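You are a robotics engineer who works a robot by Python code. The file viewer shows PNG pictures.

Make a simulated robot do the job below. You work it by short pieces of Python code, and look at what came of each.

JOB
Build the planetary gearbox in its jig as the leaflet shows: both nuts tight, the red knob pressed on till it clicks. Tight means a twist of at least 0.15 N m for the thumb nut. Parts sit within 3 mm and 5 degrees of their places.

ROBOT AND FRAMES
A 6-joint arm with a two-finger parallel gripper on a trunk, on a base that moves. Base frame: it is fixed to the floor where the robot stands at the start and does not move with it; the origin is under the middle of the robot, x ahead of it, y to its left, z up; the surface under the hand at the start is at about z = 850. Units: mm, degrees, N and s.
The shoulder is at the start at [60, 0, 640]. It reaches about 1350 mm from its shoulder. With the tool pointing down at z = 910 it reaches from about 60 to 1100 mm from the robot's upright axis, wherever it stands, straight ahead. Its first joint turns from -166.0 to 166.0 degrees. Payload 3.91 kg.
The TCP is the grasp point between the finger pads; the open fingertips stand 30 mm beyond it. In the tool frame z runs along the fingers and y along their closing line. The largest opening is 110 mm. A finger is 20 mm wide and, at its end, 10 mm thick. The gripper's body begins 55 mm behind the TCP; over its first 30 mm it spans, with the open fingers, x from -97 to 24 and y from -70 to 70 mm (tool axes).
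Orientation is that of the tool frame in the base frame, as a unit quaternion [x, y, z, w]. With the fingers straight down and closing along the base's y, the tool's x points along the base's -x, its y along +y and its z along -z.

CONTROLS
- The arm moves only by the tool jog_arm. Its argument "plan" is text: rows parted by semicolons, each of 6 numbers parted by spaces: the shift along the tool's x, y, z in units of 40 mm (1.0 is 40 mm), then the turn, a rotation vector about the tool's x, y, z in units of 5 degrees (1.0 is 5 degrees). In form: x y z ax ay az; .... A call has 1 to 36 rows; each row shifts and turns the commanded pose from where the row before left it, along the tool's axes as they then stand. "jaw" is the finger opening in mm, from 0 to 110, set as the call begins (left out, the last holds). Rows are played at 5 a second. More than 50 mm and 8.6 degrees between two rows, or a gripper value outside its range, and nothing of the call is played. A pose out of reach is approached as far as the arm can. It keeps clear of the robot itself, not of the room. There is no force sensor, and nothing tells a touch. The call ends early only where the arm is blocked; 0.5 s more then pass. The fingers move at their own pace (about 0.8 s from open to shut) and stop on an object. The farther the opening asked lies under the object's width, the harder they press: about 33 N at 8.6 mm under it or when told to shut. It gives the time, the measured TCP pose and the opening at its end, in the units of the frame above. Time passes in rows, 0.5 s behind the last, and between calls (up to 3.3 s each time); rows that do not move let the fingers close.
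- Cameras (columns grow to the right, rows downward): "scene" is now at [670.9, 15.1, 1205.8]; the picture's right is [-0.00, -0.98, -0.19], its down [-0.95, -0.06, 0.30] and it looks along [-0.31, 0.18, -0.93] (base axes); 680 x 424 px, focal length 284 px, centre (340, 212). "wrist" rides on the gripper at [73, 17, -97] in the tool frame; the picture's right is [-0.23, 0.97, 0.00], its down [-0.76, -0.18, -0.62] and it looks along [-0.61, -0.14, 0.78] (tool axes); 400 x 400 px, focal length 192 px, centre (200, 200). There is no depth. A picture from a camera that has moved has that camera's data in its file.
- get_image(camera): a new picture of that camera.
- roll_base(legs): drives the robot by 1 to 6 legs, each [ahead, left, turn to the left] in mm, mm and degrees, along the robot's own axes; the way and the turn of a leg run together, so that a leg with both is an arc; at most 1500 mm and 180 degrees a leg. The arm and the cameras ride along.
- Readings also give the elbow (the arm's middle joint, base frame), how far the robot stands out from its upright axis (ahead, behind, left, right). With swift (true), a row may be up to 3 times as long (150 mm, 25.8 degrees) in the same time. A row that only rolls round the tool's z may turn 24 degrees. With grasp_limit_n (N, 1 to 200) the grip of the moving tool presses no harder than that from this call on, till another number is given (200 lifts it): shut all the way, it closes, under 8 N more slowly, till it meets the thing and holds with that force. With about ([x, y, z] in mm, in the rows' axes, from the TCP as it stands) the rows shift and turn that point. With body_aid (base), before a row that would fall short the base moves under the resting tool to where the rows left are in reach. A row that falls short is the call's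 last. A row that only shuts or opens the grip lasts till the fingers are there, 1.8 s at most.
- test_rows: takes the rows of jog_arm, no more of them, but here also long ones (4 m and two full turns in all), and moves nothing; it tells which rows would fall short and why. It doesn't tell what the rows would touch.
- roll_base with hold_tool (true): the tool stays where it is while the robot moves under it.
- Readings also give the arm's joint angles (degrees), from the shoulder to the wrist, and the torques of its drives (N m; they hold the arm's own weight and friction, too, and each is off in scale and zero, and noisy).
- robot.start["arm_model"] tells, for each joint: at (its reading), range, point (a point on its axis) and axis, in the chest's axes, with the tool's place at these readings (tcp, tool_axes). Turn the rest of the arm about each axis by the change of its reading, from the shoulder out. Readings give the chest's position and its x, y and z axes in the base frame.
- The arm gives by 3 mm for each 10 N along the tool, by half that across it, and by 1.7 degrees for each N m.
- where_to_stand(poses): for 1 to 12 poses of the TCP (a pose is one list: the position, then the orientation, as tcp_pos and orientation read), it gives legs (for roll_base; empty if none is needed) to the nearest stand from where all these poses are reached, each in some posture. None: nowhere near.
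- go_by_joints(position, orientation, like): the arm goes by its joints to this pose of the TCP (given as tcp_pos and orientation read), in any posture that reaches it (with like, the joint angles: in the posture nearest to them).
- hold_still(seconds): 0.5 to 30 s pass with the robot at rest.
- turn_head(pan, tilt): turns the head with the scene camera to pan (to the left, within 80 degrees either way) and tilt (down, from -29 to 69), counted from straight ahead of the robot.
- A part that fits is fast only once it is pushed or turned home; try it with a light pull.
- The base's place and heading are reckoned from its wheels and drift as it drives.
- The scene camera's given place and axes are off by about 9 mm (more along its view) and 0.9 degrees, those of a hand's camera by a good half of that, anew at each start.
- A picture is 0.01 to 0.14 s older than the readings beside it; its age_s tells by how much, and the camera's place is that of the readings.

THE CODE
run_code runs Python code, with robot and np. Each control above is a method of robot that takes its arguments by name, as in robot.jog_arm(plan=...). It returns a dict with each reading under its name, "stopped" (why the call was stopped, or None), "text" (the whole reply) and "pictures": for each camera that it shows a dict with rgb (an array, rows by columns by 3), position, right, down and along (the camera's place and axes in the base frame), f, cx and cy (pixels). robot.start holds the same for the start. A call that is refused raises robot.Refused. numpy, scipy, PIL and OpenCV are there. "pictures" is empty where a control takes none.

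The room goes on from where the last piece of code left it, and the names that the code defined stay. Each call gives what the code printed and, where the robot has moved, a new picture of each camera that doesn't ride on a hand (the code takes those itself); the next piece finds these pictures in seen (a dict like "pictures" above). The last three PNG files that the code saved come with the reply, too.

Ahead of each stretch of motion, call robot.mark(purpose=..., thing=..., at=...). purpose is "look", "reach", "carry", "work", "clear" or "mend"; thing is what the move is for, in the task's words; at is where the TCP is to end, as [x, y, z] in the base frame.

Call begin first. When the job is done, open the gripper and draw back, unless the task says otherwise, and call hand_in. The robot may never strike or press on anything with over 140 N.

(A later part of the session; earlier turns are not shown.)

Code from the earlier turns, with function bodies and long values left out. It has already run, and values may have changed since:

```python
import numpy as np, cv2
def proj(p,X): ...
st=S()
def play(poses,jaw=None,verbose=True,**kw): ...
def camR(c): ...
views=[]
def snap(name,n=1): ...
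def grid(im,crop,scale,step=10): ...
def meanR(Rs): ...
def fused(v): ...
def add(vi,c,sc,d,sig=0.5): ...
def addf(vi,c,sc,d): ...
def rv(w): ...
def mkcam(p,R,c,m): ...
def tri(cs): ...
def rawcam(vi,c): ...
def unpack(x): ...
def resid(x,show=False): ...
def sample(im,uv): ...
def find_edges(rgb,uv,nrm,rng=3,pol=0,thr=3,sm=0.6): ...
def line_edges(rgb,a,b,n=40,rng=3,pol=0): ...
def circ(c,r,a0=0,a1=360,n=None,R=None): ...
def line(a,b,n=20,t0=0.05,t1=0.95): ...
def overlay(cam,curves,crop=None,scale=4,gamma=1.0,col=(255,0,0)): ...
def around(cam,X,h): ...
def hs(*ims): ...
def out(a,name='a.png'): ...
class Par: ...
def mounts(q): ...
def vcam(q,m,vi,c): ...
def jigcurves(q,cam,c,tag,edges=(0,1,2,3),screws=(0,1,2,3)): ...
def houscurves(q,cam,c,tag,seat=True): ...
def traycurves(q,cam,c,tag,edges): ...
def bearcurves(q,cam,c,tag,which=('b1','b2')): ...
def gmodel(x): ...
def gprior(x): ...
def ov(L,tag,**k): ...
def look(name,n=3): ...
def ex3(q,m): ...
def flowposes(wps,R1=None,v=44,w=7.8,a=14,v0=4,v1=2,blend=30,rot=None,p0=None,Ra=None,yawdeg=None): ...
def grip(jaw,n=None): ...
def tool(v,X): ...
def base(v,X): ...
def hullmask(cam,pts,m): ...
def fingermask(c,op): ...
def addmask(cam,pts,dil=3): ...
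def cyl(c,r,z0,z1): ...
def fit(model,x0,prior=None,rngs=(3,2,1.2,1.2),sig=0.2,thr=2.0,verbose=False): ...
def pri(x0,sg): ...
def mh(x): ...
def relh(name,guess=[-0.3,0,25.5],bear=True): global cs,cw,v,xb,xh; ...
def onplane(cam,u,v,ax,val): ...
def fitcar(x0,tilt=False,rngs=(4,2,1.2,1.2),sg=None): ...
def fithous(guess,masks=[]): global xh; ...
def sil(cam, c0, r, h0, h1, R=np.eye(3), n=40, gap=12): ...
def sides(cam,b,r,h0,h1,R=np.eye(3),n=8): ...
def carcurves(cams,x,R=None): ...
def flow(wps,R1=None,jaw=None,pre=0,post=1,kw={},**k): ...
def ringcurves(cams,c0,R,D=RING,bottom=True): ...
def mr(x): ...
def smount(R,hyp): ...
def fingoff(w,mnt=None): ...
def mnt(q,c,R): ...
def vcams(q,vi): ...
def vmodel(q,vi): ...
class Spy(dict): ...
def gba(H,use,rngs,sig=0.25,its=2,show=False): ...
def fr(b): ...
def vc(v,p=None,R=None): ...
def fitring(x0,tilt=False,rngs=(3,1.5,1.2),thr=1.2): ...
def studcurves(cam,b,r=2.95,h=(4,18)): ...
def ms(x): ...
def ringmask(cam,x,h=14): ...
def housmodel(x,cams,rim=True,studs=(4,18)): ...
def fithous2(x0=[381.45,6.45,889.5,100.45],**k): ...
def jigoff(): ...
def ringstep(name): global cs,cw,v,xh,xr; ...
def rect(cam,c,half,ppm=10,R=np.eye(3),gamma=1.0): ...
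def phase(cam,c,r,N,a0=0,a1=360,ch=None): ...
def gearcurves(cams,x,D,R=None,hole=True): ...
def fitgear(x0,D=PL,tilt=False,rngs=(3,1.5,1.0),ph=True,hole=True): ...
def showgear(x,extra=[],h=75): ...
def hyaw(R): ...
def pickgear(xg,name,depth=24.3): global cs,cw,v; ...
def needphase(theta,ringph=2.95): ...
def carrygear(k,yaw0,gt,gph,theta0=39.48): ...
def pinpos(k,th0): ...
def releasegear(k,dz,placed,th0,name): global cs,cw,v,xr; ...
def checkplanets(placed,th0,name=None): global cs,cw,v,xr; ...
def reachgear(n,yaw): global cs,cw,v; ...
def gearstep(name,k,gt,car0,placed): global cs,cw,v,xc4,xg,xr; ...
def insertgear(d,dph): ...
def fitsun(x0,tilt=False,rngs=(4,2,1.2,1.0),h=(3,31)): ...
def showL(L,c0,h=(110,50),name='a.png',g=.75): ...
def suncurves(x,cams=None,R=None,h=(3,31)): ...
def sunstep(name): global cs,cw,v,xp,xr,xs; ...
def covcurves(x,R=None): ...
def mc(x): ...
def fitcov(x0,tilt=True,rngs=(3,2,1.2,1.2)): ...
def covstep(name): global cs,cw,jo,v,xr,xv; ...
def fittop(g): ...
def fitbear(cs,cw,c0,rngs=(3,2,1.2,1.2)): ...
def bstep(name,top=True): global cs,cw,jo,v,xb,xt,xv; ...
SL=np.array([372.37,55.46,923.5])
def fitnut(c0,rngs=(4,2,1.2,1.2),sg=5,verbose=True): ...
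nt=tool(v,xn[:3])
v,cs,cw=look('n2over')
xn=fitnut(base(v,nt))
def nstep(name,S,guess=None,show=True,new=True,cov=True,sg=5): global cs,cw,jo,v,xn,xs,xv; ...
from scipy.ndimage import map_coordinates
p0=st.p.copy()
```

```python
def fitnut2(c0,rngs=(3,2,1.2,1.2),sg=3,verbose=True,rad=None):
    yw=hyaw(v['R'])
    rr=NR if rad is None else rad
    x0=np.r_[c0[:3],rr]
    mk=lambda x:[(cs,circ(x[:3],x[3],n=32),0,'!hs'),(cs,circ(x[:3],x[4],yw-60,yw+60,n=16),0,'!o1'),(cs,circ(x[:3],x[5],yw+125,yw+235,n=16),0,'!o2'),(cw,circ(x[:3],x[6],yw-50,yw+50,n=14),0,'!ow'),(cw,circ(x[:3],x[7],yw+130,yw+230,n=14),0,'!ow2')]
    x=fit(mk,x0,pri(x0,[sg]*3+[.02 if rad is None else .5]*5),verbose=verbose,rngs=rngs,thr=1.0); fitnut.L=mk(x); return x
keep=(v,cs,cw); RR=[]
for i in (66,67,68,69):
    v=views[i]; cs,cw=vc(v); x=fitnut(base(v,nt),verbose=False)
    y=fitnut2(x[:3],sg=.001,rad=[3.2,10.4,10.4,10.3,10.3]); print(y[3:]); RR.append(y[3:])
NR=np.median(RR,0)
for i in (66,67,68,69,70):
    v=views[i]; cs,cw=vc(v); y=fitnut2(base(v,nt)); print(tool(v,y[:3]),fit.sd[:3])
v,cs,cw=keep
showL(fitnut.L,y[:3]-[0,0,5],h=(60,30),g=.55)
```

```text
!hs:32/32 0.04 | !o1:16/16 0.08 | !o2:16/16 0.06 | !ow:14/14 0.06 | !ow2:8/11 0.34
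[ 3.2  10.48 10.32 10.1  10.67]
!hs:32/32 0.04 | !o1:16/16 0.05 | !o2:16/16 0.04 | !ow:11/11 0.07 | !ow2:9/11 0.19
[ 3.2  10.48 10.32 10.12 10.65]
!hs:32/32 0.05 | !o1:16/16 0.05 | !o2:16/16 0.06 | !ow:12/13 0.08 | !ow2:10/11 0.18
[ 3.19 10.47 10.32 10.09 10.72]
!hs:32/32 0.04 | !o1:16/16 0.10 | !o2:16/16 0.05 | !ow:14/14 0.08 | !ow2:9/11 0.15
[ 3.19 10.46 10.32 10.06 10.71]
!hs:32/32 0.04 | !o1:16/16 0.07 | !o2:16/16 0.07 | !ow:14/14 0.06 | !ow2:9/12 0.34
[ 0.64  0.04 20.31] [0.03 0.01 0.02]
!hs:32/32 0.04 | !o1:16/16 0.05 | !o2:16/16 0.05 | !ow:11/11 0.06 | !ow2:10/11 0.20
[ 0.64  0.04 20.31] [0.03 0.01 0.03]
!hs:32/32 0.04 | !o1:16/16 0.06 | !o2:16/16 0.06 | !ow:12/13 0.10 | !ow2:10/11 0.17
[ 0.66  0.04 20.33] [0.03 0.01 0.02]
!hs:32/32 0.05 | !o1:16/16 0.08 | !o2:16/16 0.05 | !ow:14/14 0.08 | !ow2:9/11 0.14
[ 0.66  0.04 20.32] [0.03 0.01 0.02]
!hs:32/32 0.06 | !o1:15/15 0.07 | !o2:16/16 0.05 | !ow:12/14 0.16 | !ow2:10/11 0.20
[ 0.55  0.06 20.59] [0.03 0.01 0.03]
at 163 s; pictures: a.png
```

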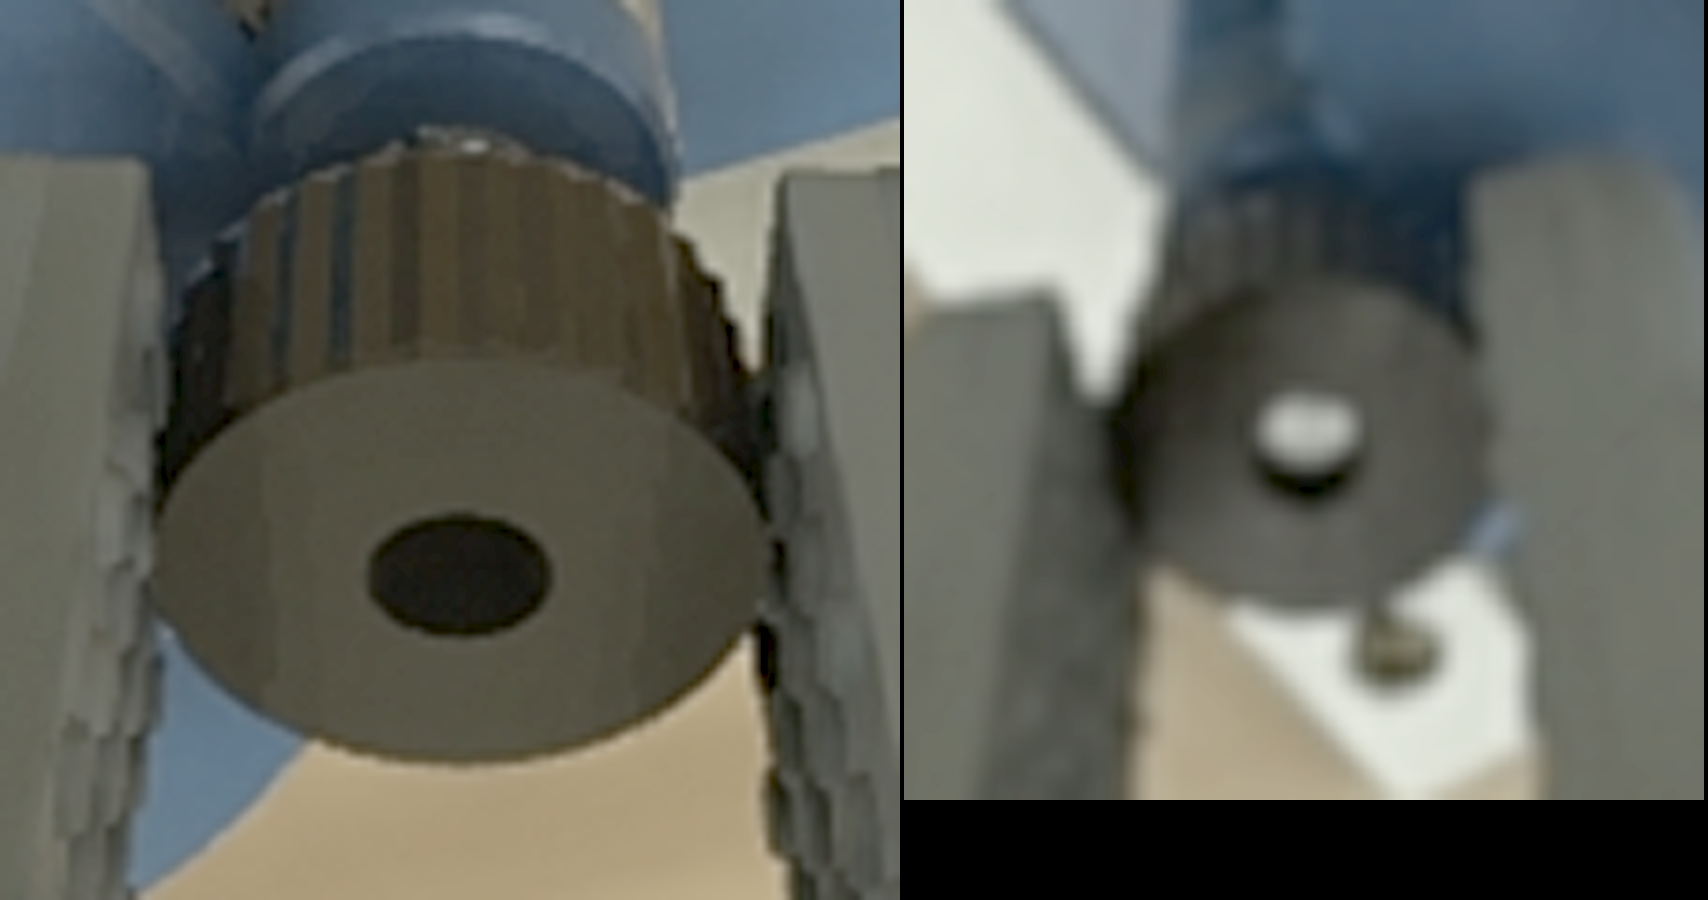

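```python
fitnut_hole=fitnut
def fitnut(c0,rngs=(3,2,1.2,1.2),sg=3,verbose=True): return fitnut2(c0,rngs,sg,verbose)
fitnut.L=[]
def helix(ang,dz,off=(0,0),step=8.5,n=None,shift=(0,0)):
    # ang>0: clockwise from above
    n=n or int(np.ceil(abs(ang)/step)); c=st.p+st.R@np.r_[off,0]; o=[]
    for t in np.arange(1,n+1)/n:
        R=st.R@rv([0,0,ang*t]); o.append((c-R@np.r_[off,0]+np.r_[shift,dz]*t,R))
    return o
nt=tool(v,y[:3])
robot.mark(purpose='work',thing='first thumb nut',at=[371.5,55.6,946.5])
play(helix(306,-0.7,nt[:2],n=36))
nstep('n2t1',SL)
```

```text
t 170.3 cmd [371.06  55.11 946.6 ] meas [371.6  55.8 947.6] err [0.54 0.69 1.  ] rot [-0.   0.   0.2] open 20.9 stopped None
view 71 n2t1
fused [372.18  55.65 947.94] -cmd [1.12 0.55 1.34] [ 0.   -0.12  0.21]
J 147.9 tq [-2.1, 2.44, -0.28, -21.77, -0.39, -0.09, -0.38]
nut in tool [ 0.6   0.06 20.55] [ 3.19 10.49 10.34 10.09 10.7 ]
ssc0:0/0 -1.00 | ssc1:0/0 -1.00 | ssc2:0/0 -1.00 | ssc3:11/12 0.18 | wsc0:12/12 0.16 | wsc1:12/12 0.09 | wsc2:7/8 0.16 | wsc3:6/6 0.36
jig off [-0.28  0.62  0.06 -0.22]
st:0/0 -1.00 | st:0/0 -1.00
stud(map)-nut [-0.61  0.07 -3.83] stud(seen)-nut [-0.61  0.07] nut top in map 927.3328636225028
o:22/28 0.22 | o:22/24 0.24 | lug0:4/4 0.14 | hole0:0/0 -1.00 | lug1:0/0 -1.00 | hole1:0/0 -1.00 | o:10/13 0.35 | o:16/17 0.27 | lug0:0/2 1.01 | hole0:0/0 -1.00 | lug1:9/11 0.21 | hole1:3/3 0.13 | bo:27/29 0.16 | bi:0/0 -1.00 | bo:2/10 0.59 | bi:0/0 -1.00
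cover [381.75   7.07 909.49 100.08   0.03  -0.03] in tool [-25.61  42.36  38.47]
lug-nut [  0.31   0.19 -17.91]
at 170 s; pictures: scene, a.png
```

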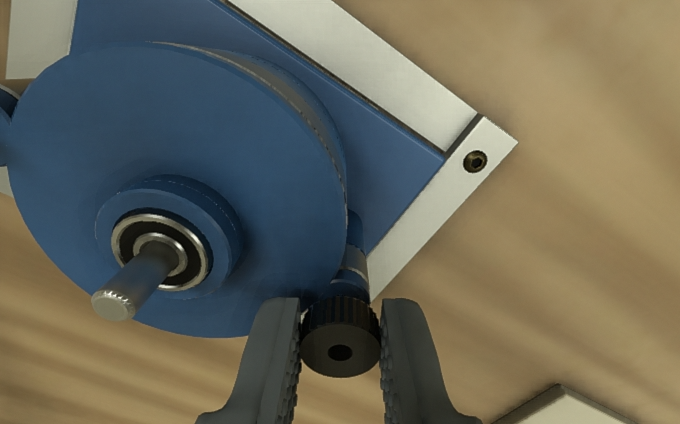

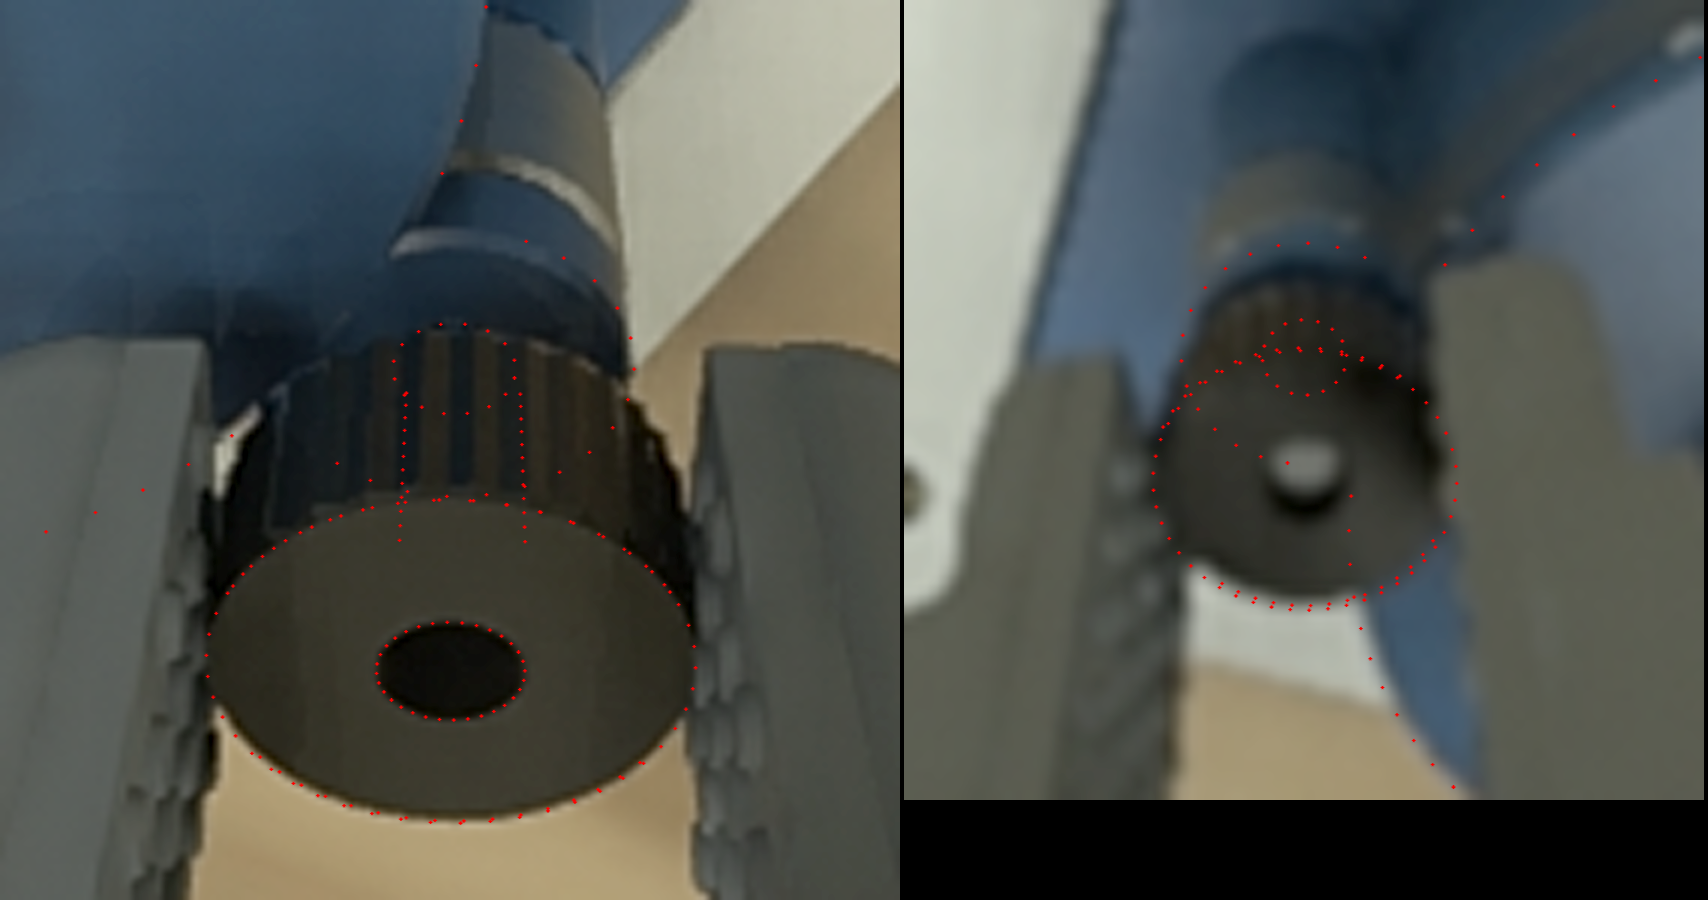

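```python
def rolls(ang,p=None,R=None,mx=23.9):
    p=st.p if p is None else p; R=st.R if R is None else R
    n=int(np.ceil(abs(ang)/mx+0.8)); w=np.ones(n); w[0]=w[-1]=0.6; s=np.cumsum(w)/w.sum()*ang
    assert np.abs(np.diff(np.r_[0,s])).max()<=24
    return [(p,R@rv([0,0,a])) for a in s]
def rewind(ang,d,jaw=30):
    p=st.p+d
    return play([(st.p,st.R),(p,st.R@rv([0,0,-8]))]+rolls(-(ang-8),p,st.R@rv([0,0,-8])),jaw=jaw)
nt=tool(v,xn[:3])
rewind(308,st.R@np.r_[nt[:2]*0.7,0]+[0,0,-.4])
nstep('n2r1',SL,guess=base(v,nt))
```

```text
t 174.3 cmd [371.4   55.35 946.2 ] meas [372.1  55.8 947.3] err [0.7  0.45 1.1 ] rot [ 0.21 -0.25  0.48] open 30.2 stopped None
view 72 n2r1
fused [372.4   55.67 947.52] -cmd [1.01 0.32 1.32] [ 0.14 -0.22  0.44]
J -160.4 tq [-2.12, 3.4, -0.3, -21.5, 0.28, 0.03, 0.07]
nut in tool [-0.42 -0.77 20.71] [ 3.19 10.5  10.35 10.08 10.69]
ssc0:8/8 0.22 | ssc1:3/4 0.31 | ssc2:7/12 0.36 | ssc3:10/12 0.38 | wsc0:12/12 0.18 | wsc1:0/0 -1.00 | wsc2:12/12 0.07 | wsc3:7/7 0.21
jig off [ 0.03  1.33 -0.51  0.39]
st:0/0 -1.00 | st:0/0 -1.00
stud(map)-nut [ 0.2   0.23 -3.82] stud(seen)-nut [0.2  0.23] nut top in map 927.3187992956924
o:29/35 0.18 | o:4/8 0.47 | lug0:3/9 0.56 | hole0:0/0 -1.00 | lug1:7/10 0.30 | hole1:2/7 0.55 | o:19/21 0.23 | o:23/27 0.15 | lug0:0/0 -1.00 | hole0:0/0 -1.00 | lug1:6/11 0.43 | hole1:3/4 0.27 | bo:10/14 0.27 | bi:0/0 -1.00 | bo:14/22 0.34 | bi:0/0 -1.00
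cover [381.85   7.73 908.77 100.68   0.01  -0.04] in tool [17.14 45.83 38.67]
lug-nut [  0.4    0.21 -18.05]
at 174 s; pictures: scene, a.png
```

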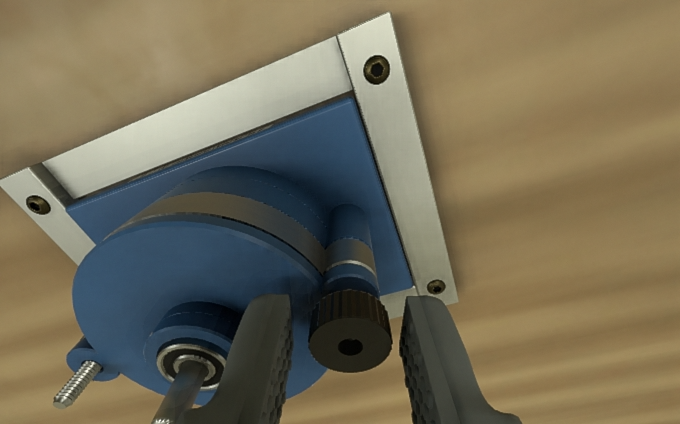

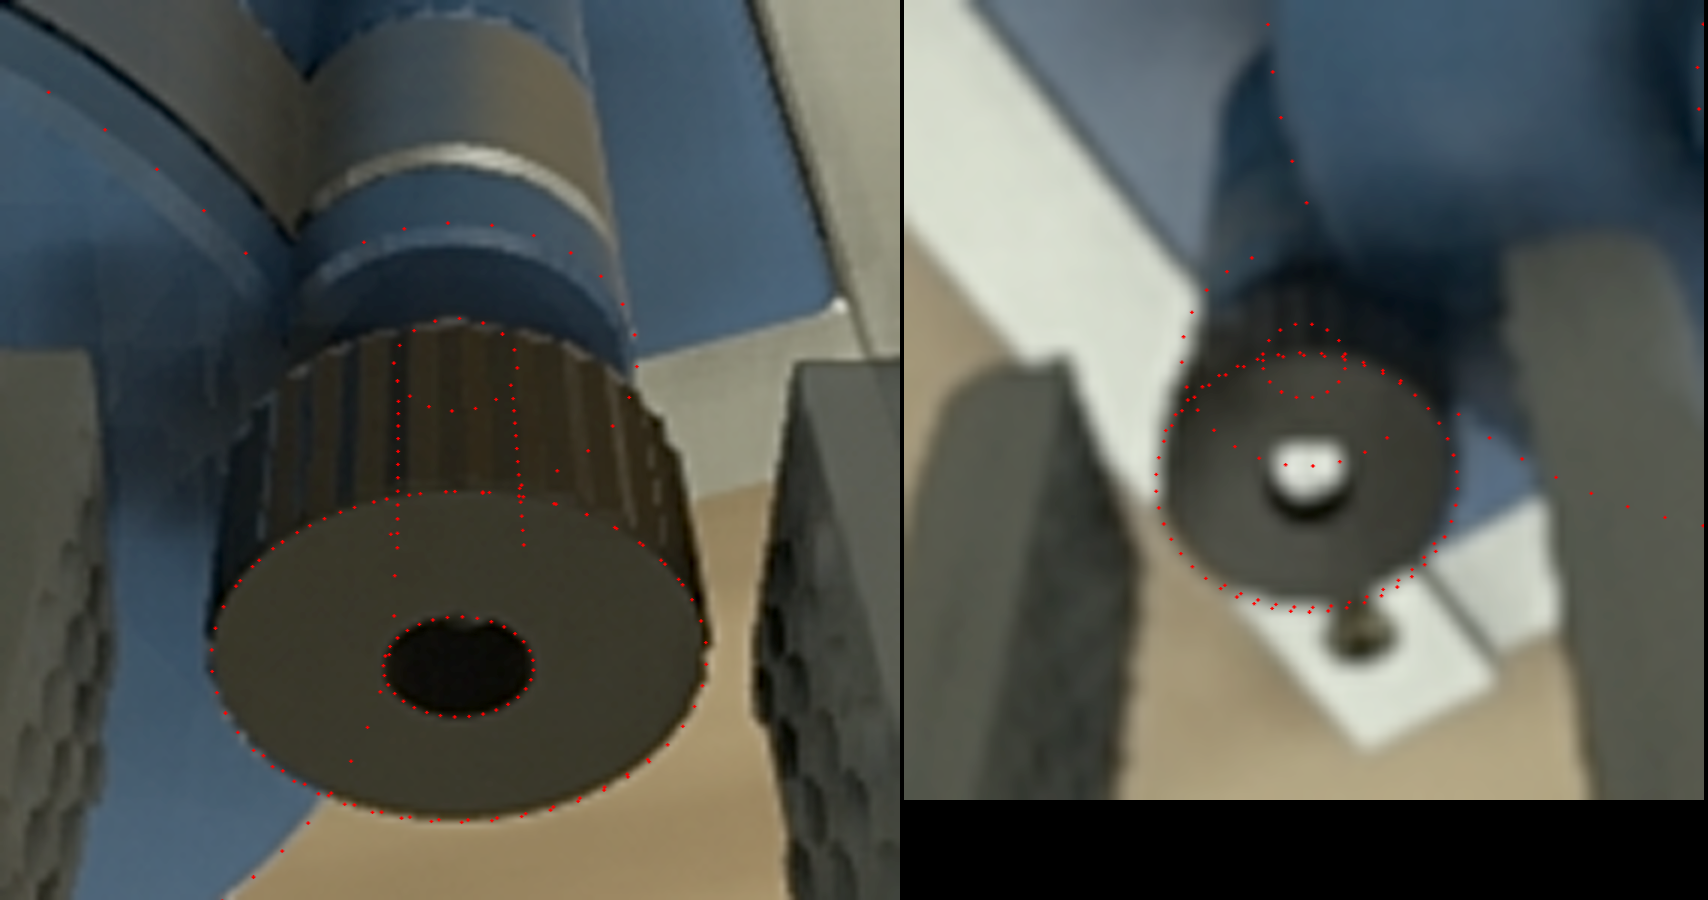

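```python
def stroke(ang,d,lim=20):
    p=st.p+d
    return play([(p,st.R)]*3+rolls(ang,p,st.R),jaw=0,grasp_limit_n=lim)
nt=tool(v,xn[:3])
stroke(314,st.R@np.r_[nt[:2]*0.7,0]+[0,0,-.4])
nstep('n2t2',SL,guess=base(v,[0,0,21]))
```

```text
t 178.7 cmd [371.21  55.94 945.8 ] meas [373.7  55.5 945.3] err [ 2.49 -0.44 -0.5 ] rot [ 0.04 -0.11 -0.25] open 20.5 stopped None
view 73 n2t2
fused [373.35  55.74 946.17] -cmd [ 2.14 -0.2   0.37] [ 0.03 -0.16 -0.21]
J 154.4 tq [-3.23, 1.91, -0.16, -21.05, 0.45, 0.57, -0.2]
nut in tool [-0.49  0.08 20.3 ] [ 3.19 10.49 10.33 10.09 10.69]
ssc0:0/0 -1.00 | ssc1:0/0 -1.00 | ssc2:0/0 -1.00 | ssc3:11/12 0.11 | wsc0:12/12 0.08 | wsc1:12/12 0.10 | wsc2:8/10 0.31 | wsc3:0/0 -1.00
jig off [ 0.03 -0.12 -0.56 -0.39]
st:0/0 -1.00 | st:0/0 -1.00
stud(map)-nut [-0.65 -0.06 -2.94] stud(seen)-nut [-0.65 -0.06] nut top in map 926.4366617571957
o:23/29 0.23 | o:22/22 0.23 | lug0:5/5 0.12 | hole0:0/0 -1.00 | lug1:0/0 -1.00 | hole1:0/0 -1.00 | o:10/13 0.44 | o:15/17 0.24 | lug0:0/1 1.01 | hole0:0/0 -1.00 | lug1:9/11 0.15 | hole1:4/6 0.15 | bo:29/30 0.19 | bi:0/0 -1.00 | bo:5/13 0.55 | bi:0/0 -1.00
cover [381.99   6.42 908.96 100.04   0.02  -0.05] in tool [-21.93  45.01  37.21]
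lug-nut [  0.24   0.16 -16.92]
at 179 s; pictures: scene, a.png
```

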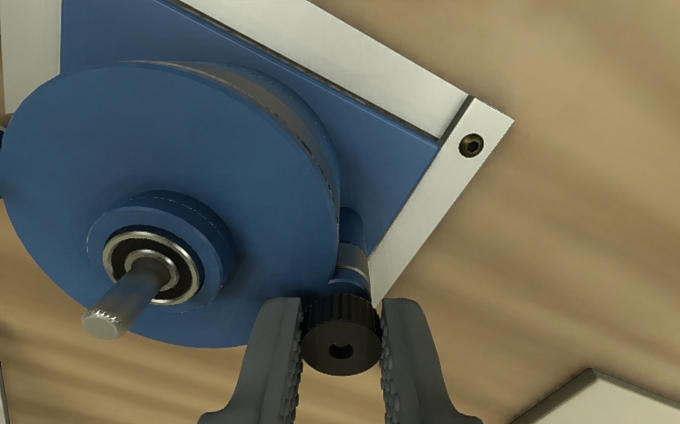

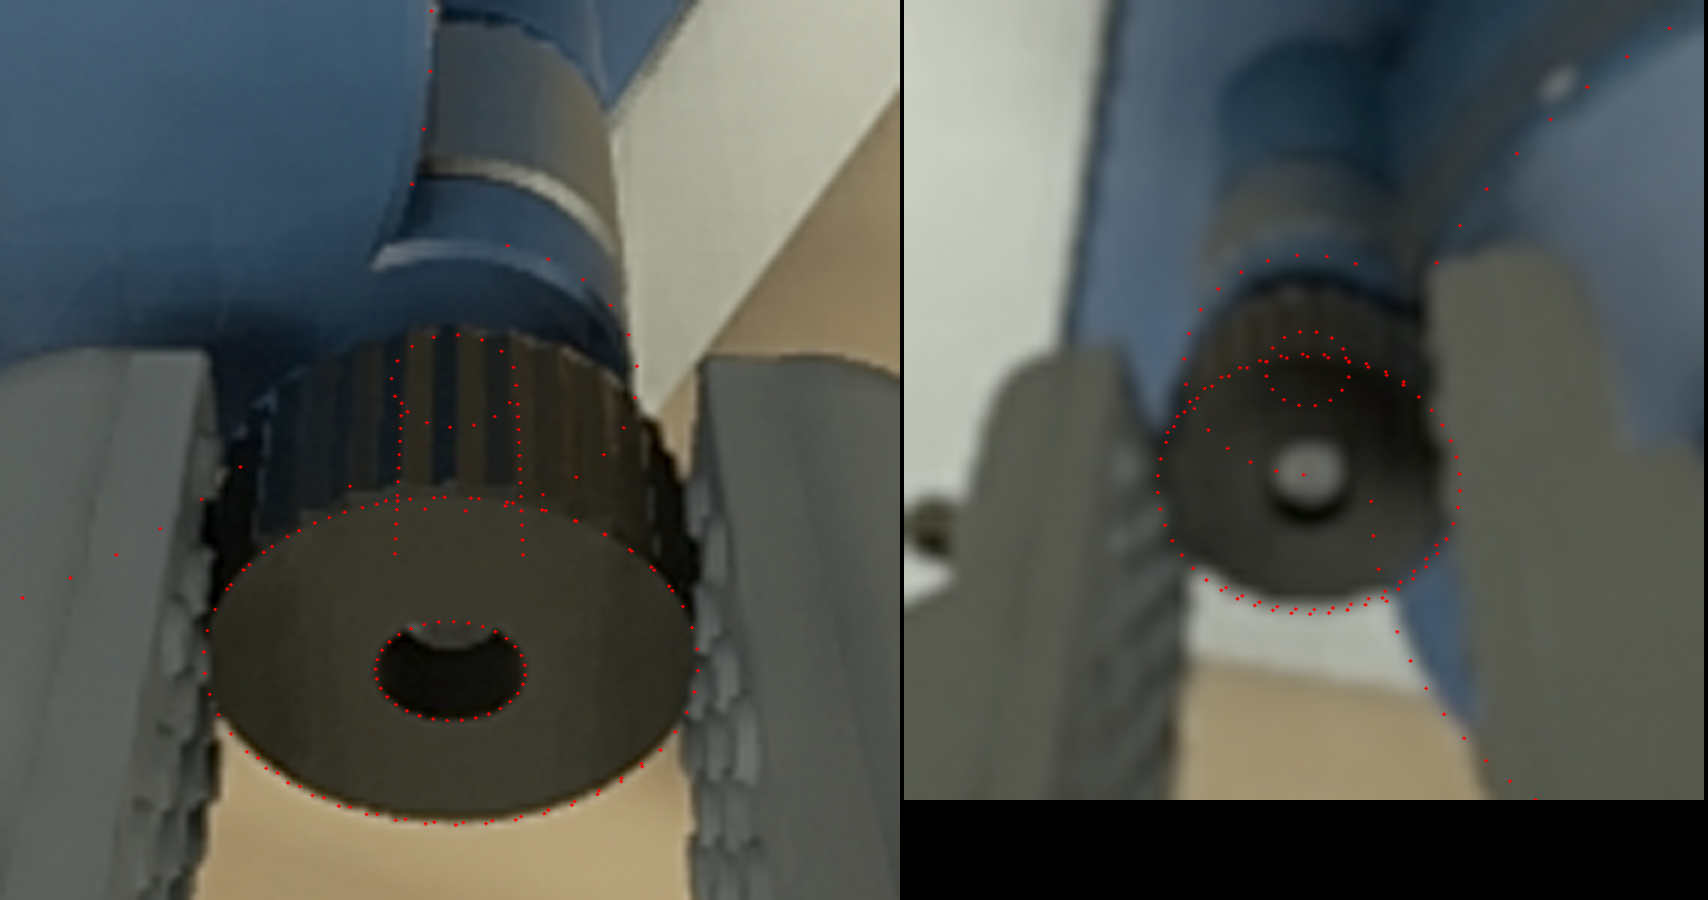

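```python
rewind(314,np.array([.3,0,-.4]))
nstep('n2r2',SL,guess=base(v,[0,0,20.5]),show=False,cov=False)
nt=tool(v,xn[:3])
stroke(314,st.R@np.r_[nt[:2]*0.6,0]+[0,0,-.4])
nstep('n2t3',SL,guess=base(v,[0,0,20.5]))
```

```text
t 182.7 cmd [371.51  55.94 945.4 ] meas [373.3  55.8 945. ] err [ 1.79 -0.14 -0.4 ] rot [-0.01 -0.11  0.24] open 29.7 stopped None
view 74 n2r2
fused [373.28  56.52 945.65] -cmd [1.78 0.59 0.25] [ 0.02 -0.17  0.29]
J -160.1 tq [-1.59, 3.52, -0.04, -21.21, 0.27, 0.09, -0.27]
nut in tool [ 0.1   0.63 20.22] [ 3.2  10.48 10.34 10.08 10.69]
ssc0:7/8 0.15 | ssc1:2/6 0.65 | ssc2:8/10 0.16 | ssc3:9/12 0.36 | wsc0:12/12 0.13 | wsc1:0/0 -1.00 | wsc2:12/12 0.06 | wsc3:8/8 0.23
jig off [ 0.7   0.37 -1.01 -0.03]
st:0/0 -1.00 | st:0/0 -1.00
stud(map)-nut [-0.27 -0.06 -2.94] stud(seen)-nut [-0.27 -0.06] nut top in map 926.4447928538644
t 187.0 cmd [371.5   55.55 945.  ] meas [371.2  55.7 945.2] err [-0.3   0.15  0.2 ] rot [-0.4  -0.25  0.11] open 21.0 stopped None
view 75 n2t3
fused [372.17  56.02 945.62] -cmd [0.67 0.46 0.62] [-0.28 -0.25  0.11]
J 154.3 tq [-1.87, 4.52, -0.48, -22.59, -0.02, -0.38, -0.21]
nut in tool [ 0.38  0.09 20.26] [ 3.19 10.47 10.33 10.09 10.69]
ssc0:0/0 -1.00 | ssc1:0/0 -1.00 | ssc2:0/0 -1.00 | ssc3:11/12 0.15 | wsc0:12/12 0.10 | wsc1:12/12 0.07 | wsc2:7/10 0.17 | wsc3:0/0 -1.00
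jig off [-0.84 -0.06 -0.29 -0.78]
st:0/0 -1.00 | st:0/0 -1.00
stud(map)-nut [-1.09 -0.67 -2.15] stud(seen)-nut [-1.09 -0.67] nut top in map 925.647803492213
o:21/29 0.31 | o:22/22 0.24 | lug0:3/4 0.17 | hole0:0/0 -1.00 | lug1:0/0 -1.00 | hole1:0/0 -1.00 | o:10/13 0.37 | o:14/18 0.28 | lug0:0/1 0.97 | hole0:0/0 -1.00 | lug1:8/10 0.39 | hole1:4/6 0.43 | bo:28/31 0.16 | bi:2/4 0.54 | bo:3/13 0.61 | bi:0/0 -1.00
cover [381.35   7.06 909.45  99.65  -0.    -0.04] in tool [-21.46  44.73  36.44]
lug-nut [  0.37   0.18 -15.91]
at 187 s; pictures: scene, a.png
```

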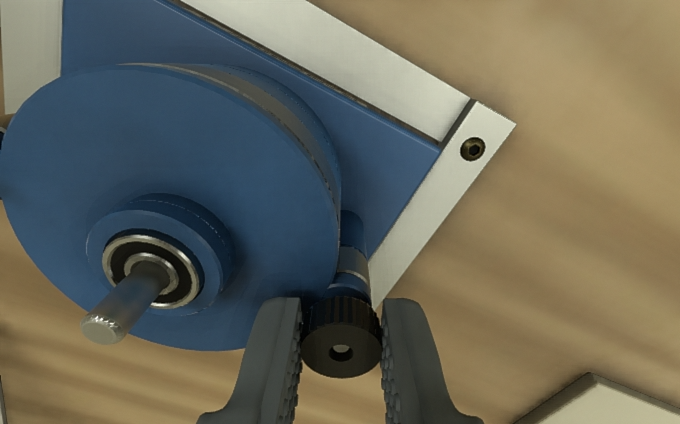

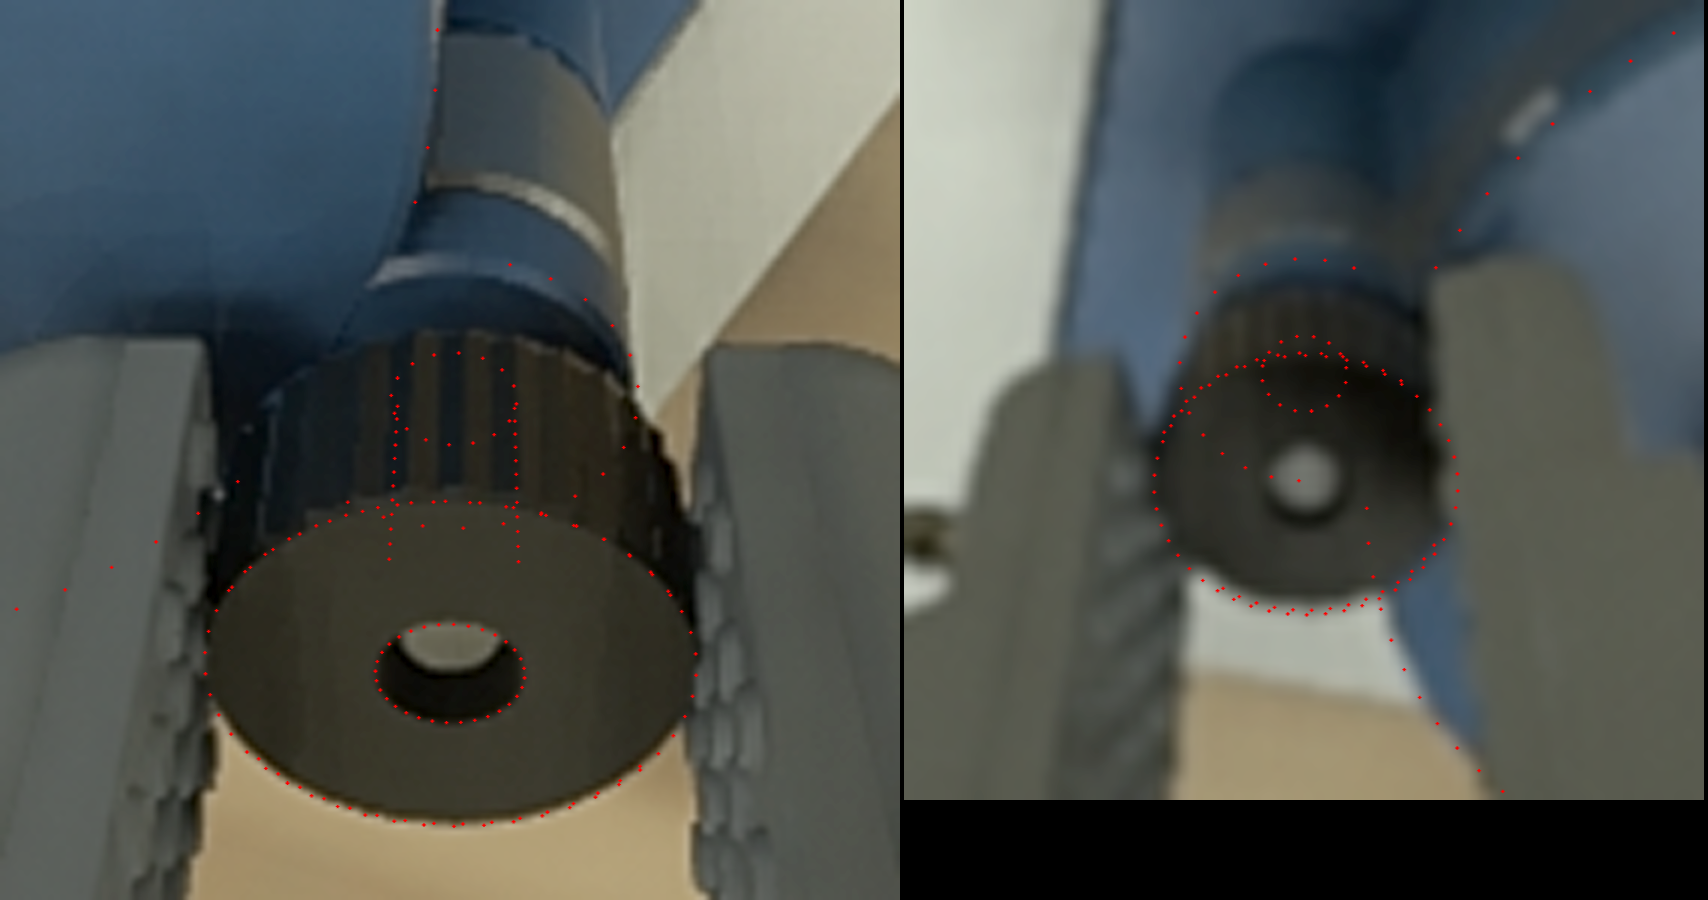

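```python
def depth(xn,h0,r=2.15,show=False):
    yw=hyaw(v['R']); best=None
    mk=lambda x:[(cs,circ(xn[:3]-[0,0,x[0]],r,yw+180-35,yw+180+35,n=14),0,'!tip')]
    x=fit(mk,[h0],None,rngs=(2.5,1.5,1),verbose=show,thr=2); depth.L=mk(x); return x[0]
keep=(v,cs,cw); ims=[]
for i,h0 in((73,3),(74,3),(75,2.1)):
    v=views[i]; cs,cw=vc(v); y=fitnut(base(v,[0,0,20.4]),verbose=False); print(i,depth(y,h0,show=True)); ims.append(overlay(cs,[l[1] for l in depth.L],around(cs,y[:3],20),scale=14,gamma=.6))
v,cs,cw=keep
out(hs(*ims),'b.png')
rewind(314,np.array([0,0,-.4]))
nstep('n2r3',SL,guess=base(v,[0,0,20.5]),show=False,cov=False); print('depth',depth(xn,2.1))
```

```text
!tip:14/14 0.06
73 2.7563880592760706
!tip:14/14 0.06
74 2.81479483065154
!tip:14/14 0.08
75 1.8322900519618852
t 191.1 cmd [371.5   55.55 944.6 ] meas [371.7  55.7 945.4] err [0.2  0.15 0.8 ] rot [ 0.22 -0.13  0.24] open 30.0 stopped None
view 76 n2r3
fused [372.79  55.52 945.93] -cmd [ 1.29 -0.03  1.33] [ 0.16 -0.13  0.31]
J -160.3 tq [-2.31, 2.79, -0.51, -21.64, 0.24, 0.19, -0.1]
nut in tool [-0.37 -0.39 20.25] [ 3.2  10.48 10.35 10.08 10.69]
ssc0:7/7 0.14 | ssc1:2/6 0.54 | ssc2:9/11 0.33 | ssc3:9/12 0.40 | wsc0:12/12 0.16 | wsc1:0/0 -1.00 | wsc2:12/12 0.16 | wsc3:8/8 0.27
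jig off [0.03 0.33 0.2  0.18]
st:0/0 -1.00 | st:0/0 -1.00
stud(map)-nut [-0.13 -0.23 -1.99] stud(seen)-nut [-0.13 -0.23] nut top in map 925.4889300873419
depth 1.8116018374303657
at 191 s; pictures: scene, b.png
```

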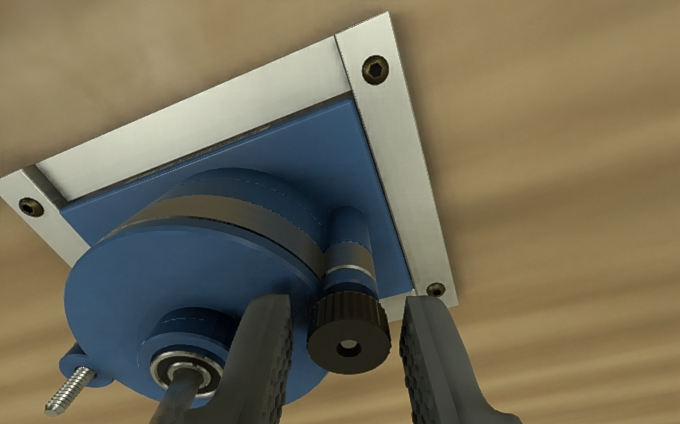

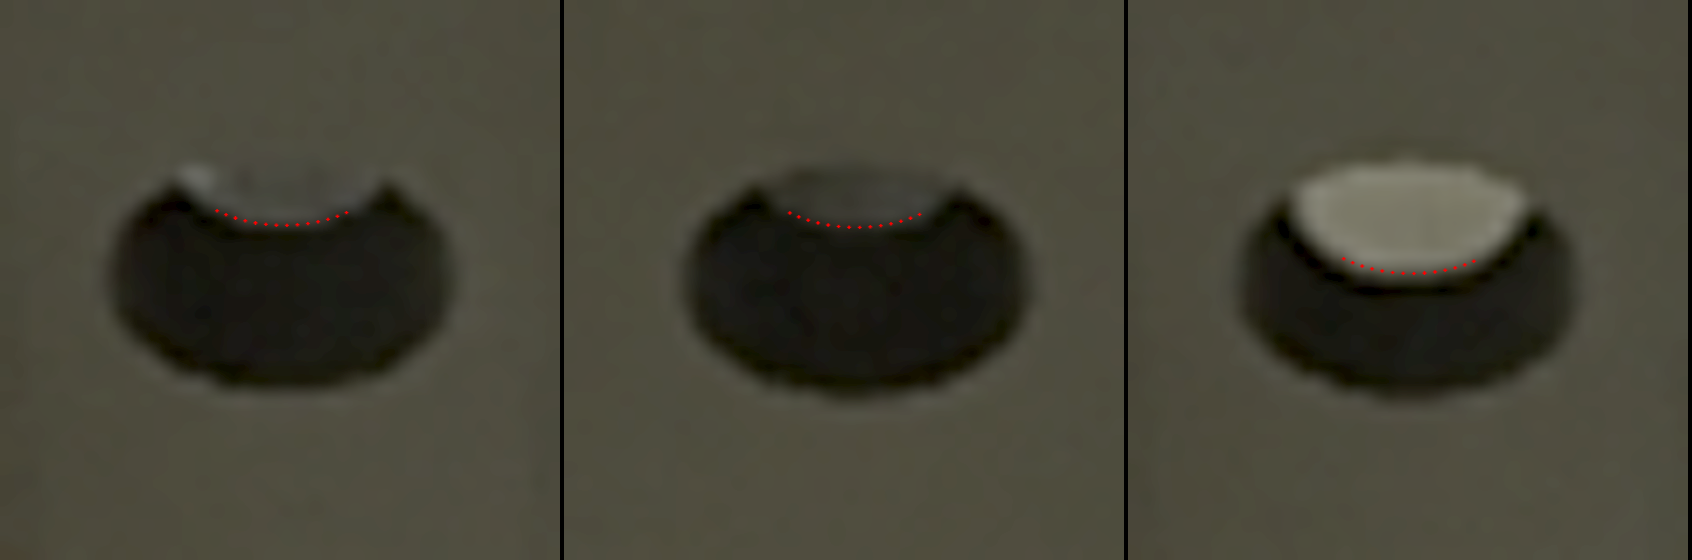

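```python
def knurl(xn):
    yw=hyaw(v['R']); a=np.linspace(-50,50,201); g=cs['rgb'].astype(float); s=0
    for h in(3,4,5,6,7):
        uv=proj(cs,xn[:3]+np.c_[10.8*np.cos(np.radians(a+yw)),10.8*np.sin(np.radians(a+yw)),0*a-h]); s=s+map_coordinates(g.sum(2),[uv[:,1]-.5,uv[:,0]-.5],order=1)
    s=(s-np.polyval(np.polyfit(a,s,4),a))*np.hanning(201)
    Ns=np.arange(20,50); A=[(s*np.exp(1j*np.radians(a)*n)).sum() for n in Ns]; i=np.argmax(np.abs(A)); return int(Ns[i]),round(float(np.degrees(np.angle(A[i]))/Ns[i]),2)
def chk(name,S,h0,show=False):
    global v,cs,cw,xn,nt
    v,cs,cw=look(name); xn=fitnut(base(v,[0,0,nt[2]]),verbose=False); nt=tool(v,xn[:3]); h=depth(xn,h0)
    print('J6',st.last['joint angles'][-1],'tq',st.last['joint torques'],'nut',nt,'depth %.2f'%h,'knurl',knurl(xn)); return h
nt=tool(v,xn[:3]); print(knurl(xn))
stroke(157,st.R@np.r_[nt[:2]*0.5,0]+[0,0,-.4])
h=chk('n2t4a',SL,1.45)
if h<1.47:
    play(rolls(157)); h=chk('n2t4b',SL,h-.35)
showL(depth.L,xn[:3]-[0,0,8],h=(75,40))
```

```text
(30, 4.41)
t 194.3 cmd [371.35  55.78 944.2 ] meas [371.7  55.8 945.1] err [0.35 0.02 0.9 ] rot [ 0.14 -0.21 -0.14] open 20.8 stopped None
view 77 n2t4a
fused [372.23  55.8  945.35] -cmd [0.88 0.02 1.15] [ 0.13 -0.09 -0.07]
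J6 -2.9 tq [-1.56, 2.68, -0.05, -21.57, 0.09, -0.11, -0.22] nut [ 0.07  0.   20.64] depth 1.44 knurl (31, -2.1)
t 196.3 cmd [371.35  55.78 944.2 ] meas [372.3  55.8 945.5] err [0.95 0.02 1.3 ] rot [-0.22 -0.07  0.  ] open 20.8 stopped None
view 78 n2t4b
fused [372.28  56.05 945.03] -cmd [0.93 0.27 0.83] [-0.2  -0.11  0.03]
J6 154.4 tq [-3.13, 2.68, -0.03, -21.93, 0.58, -0.13, -0.21] nut [ 0.09  0.11 20.55] depth 0.96 knurl (31, 3.74)
at 196 s; pictures: scene, a.png
```

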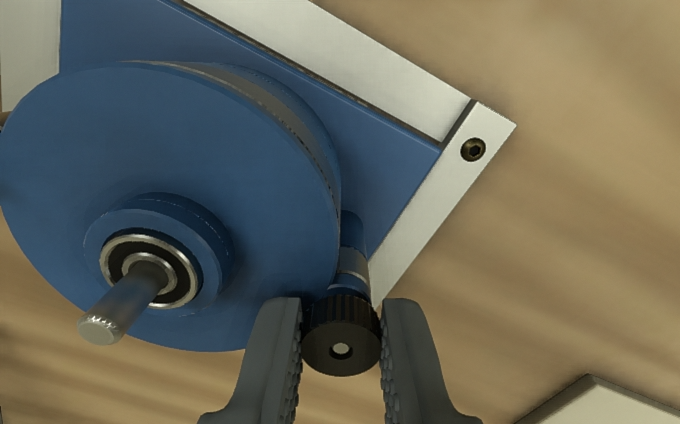

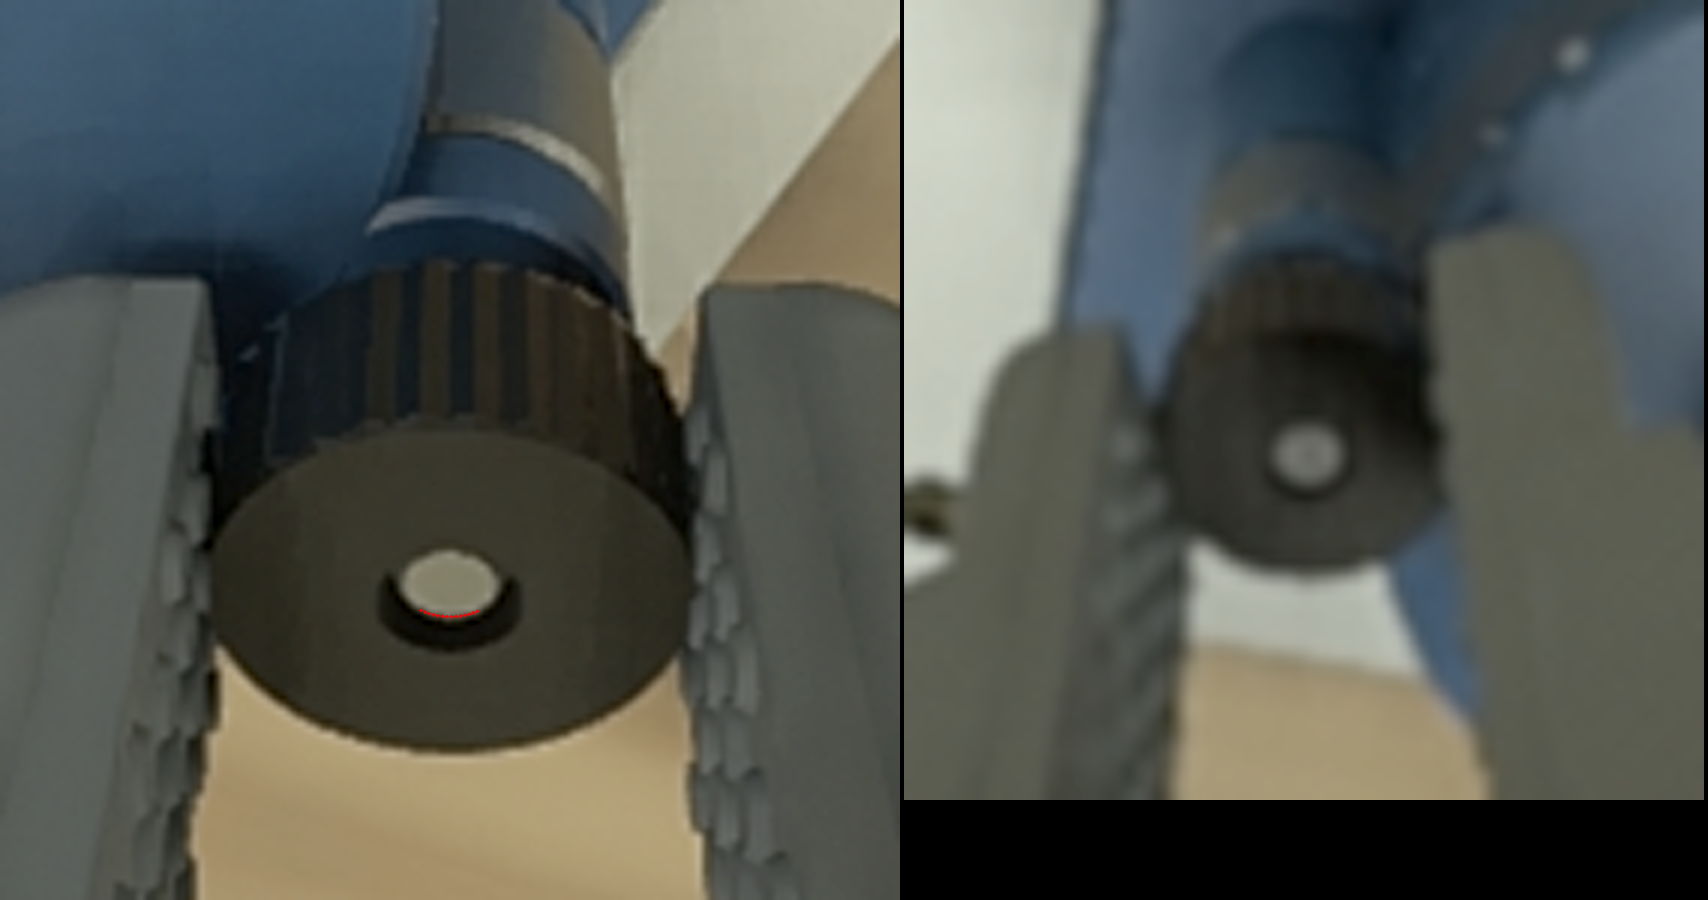

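```python
rewind(314,np.array([0,0,-.4]))
h0=chk('n2r4',SL,.96)
stroke(104,st.R@np.r_[nt[:2]*0.5,0]+[0,0,-.3])
h=chk('n2t5a',SL,h0-.25); tot=104
while h0-h>tot/360-0.1 and tot<300:
    play(rolls(105)); tot+=105; h=chk('n2t5',SL,h-.25)
print(tot,h0-h,tot/360)
showL(depth.L,xn[:3]-[0,0,8],h=(75,40))
```

```text
t 200.3 cmd [371.35  55.78 943.8 ] meas [372.5  55.4 943.9] err [ 1.15 -0.38  0.1 ] rot [0.24 0.09 0.02] open 29.7 stopped None
view 79 n2r4
fused [373.13  55.59 944.88] -cmd [ 1.78 -0.18  1.08] [ 0.18 -0.    0.  ]
J6 -160.0 tq [-3.06, 3.39, -0.38, -21.94, 0.12, 0.01, -0.22] nut [-0.49 -0.05 20.31] depth 0.95 knurl (30, 1.84)
t 203.0 cmd [371.11  55.84 943.5 ] meas [371.3  55.  945. ] err [ 0.19 -0.84  1.5 ] rot [ 0.22 -0.13 -0.34] open 20.9 stopped None
view 80 n2t5a
fused [372.5   55.89 944.71] -cmd [1.39 0.04 1.21] [ 0.11 -0.16 -0.33]
J6 -55.5 tq [-2.09, 2.34, -0.22, -20.14, -0.07, 0.33, -0.18] nut [-0.05  0.   20.32] depth 0.62 knurl (30, -4.17)
t 204.7 cmd [371.11  55.84 943.5 ] meas [370.8  55.3 944.8] err [-0.31 -0.54  1.3 ] rot [ 0.14 -0.29 -0.37] open 20.9 stopped None
view 81 n2t5
fused [371.9   55.92 944.68] -cmd [0.79 0.08 1.18] [ 0.1  -0.22 -0.3 ]
J6 49.6 tq [-2.48, 1.02, -0.59, -21.16, -0.32, 0.16, -0.11] nut [-0.69  0.03 20.3 ] depth 0.35 knurl (31, 2.74)
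t 206.4 cmd [371.11  55.84 943.5 ] meas [372.   55.5 944.2] err [ 0.89 -0.34  0.7 ] rot [-0.33 -0.11  0.36] open 20.9 stopped None
view 82 n2t5
fused [372.34  55.19 944.63] -cmd [ 1.24 -0.65  1.14] [-0.3  -0.09  0.44]
J6 154.0 tq [-2.89, 3.3, -0.22, -21.28, 0.39, 0.28, -0.02] nut [ 0.99  0.02 20.64] depth 0.27 knurl (30, 0.53)
314 0.6845611112001857 0.8722222222222222
at 206 s; pictures: scene, a.png
```

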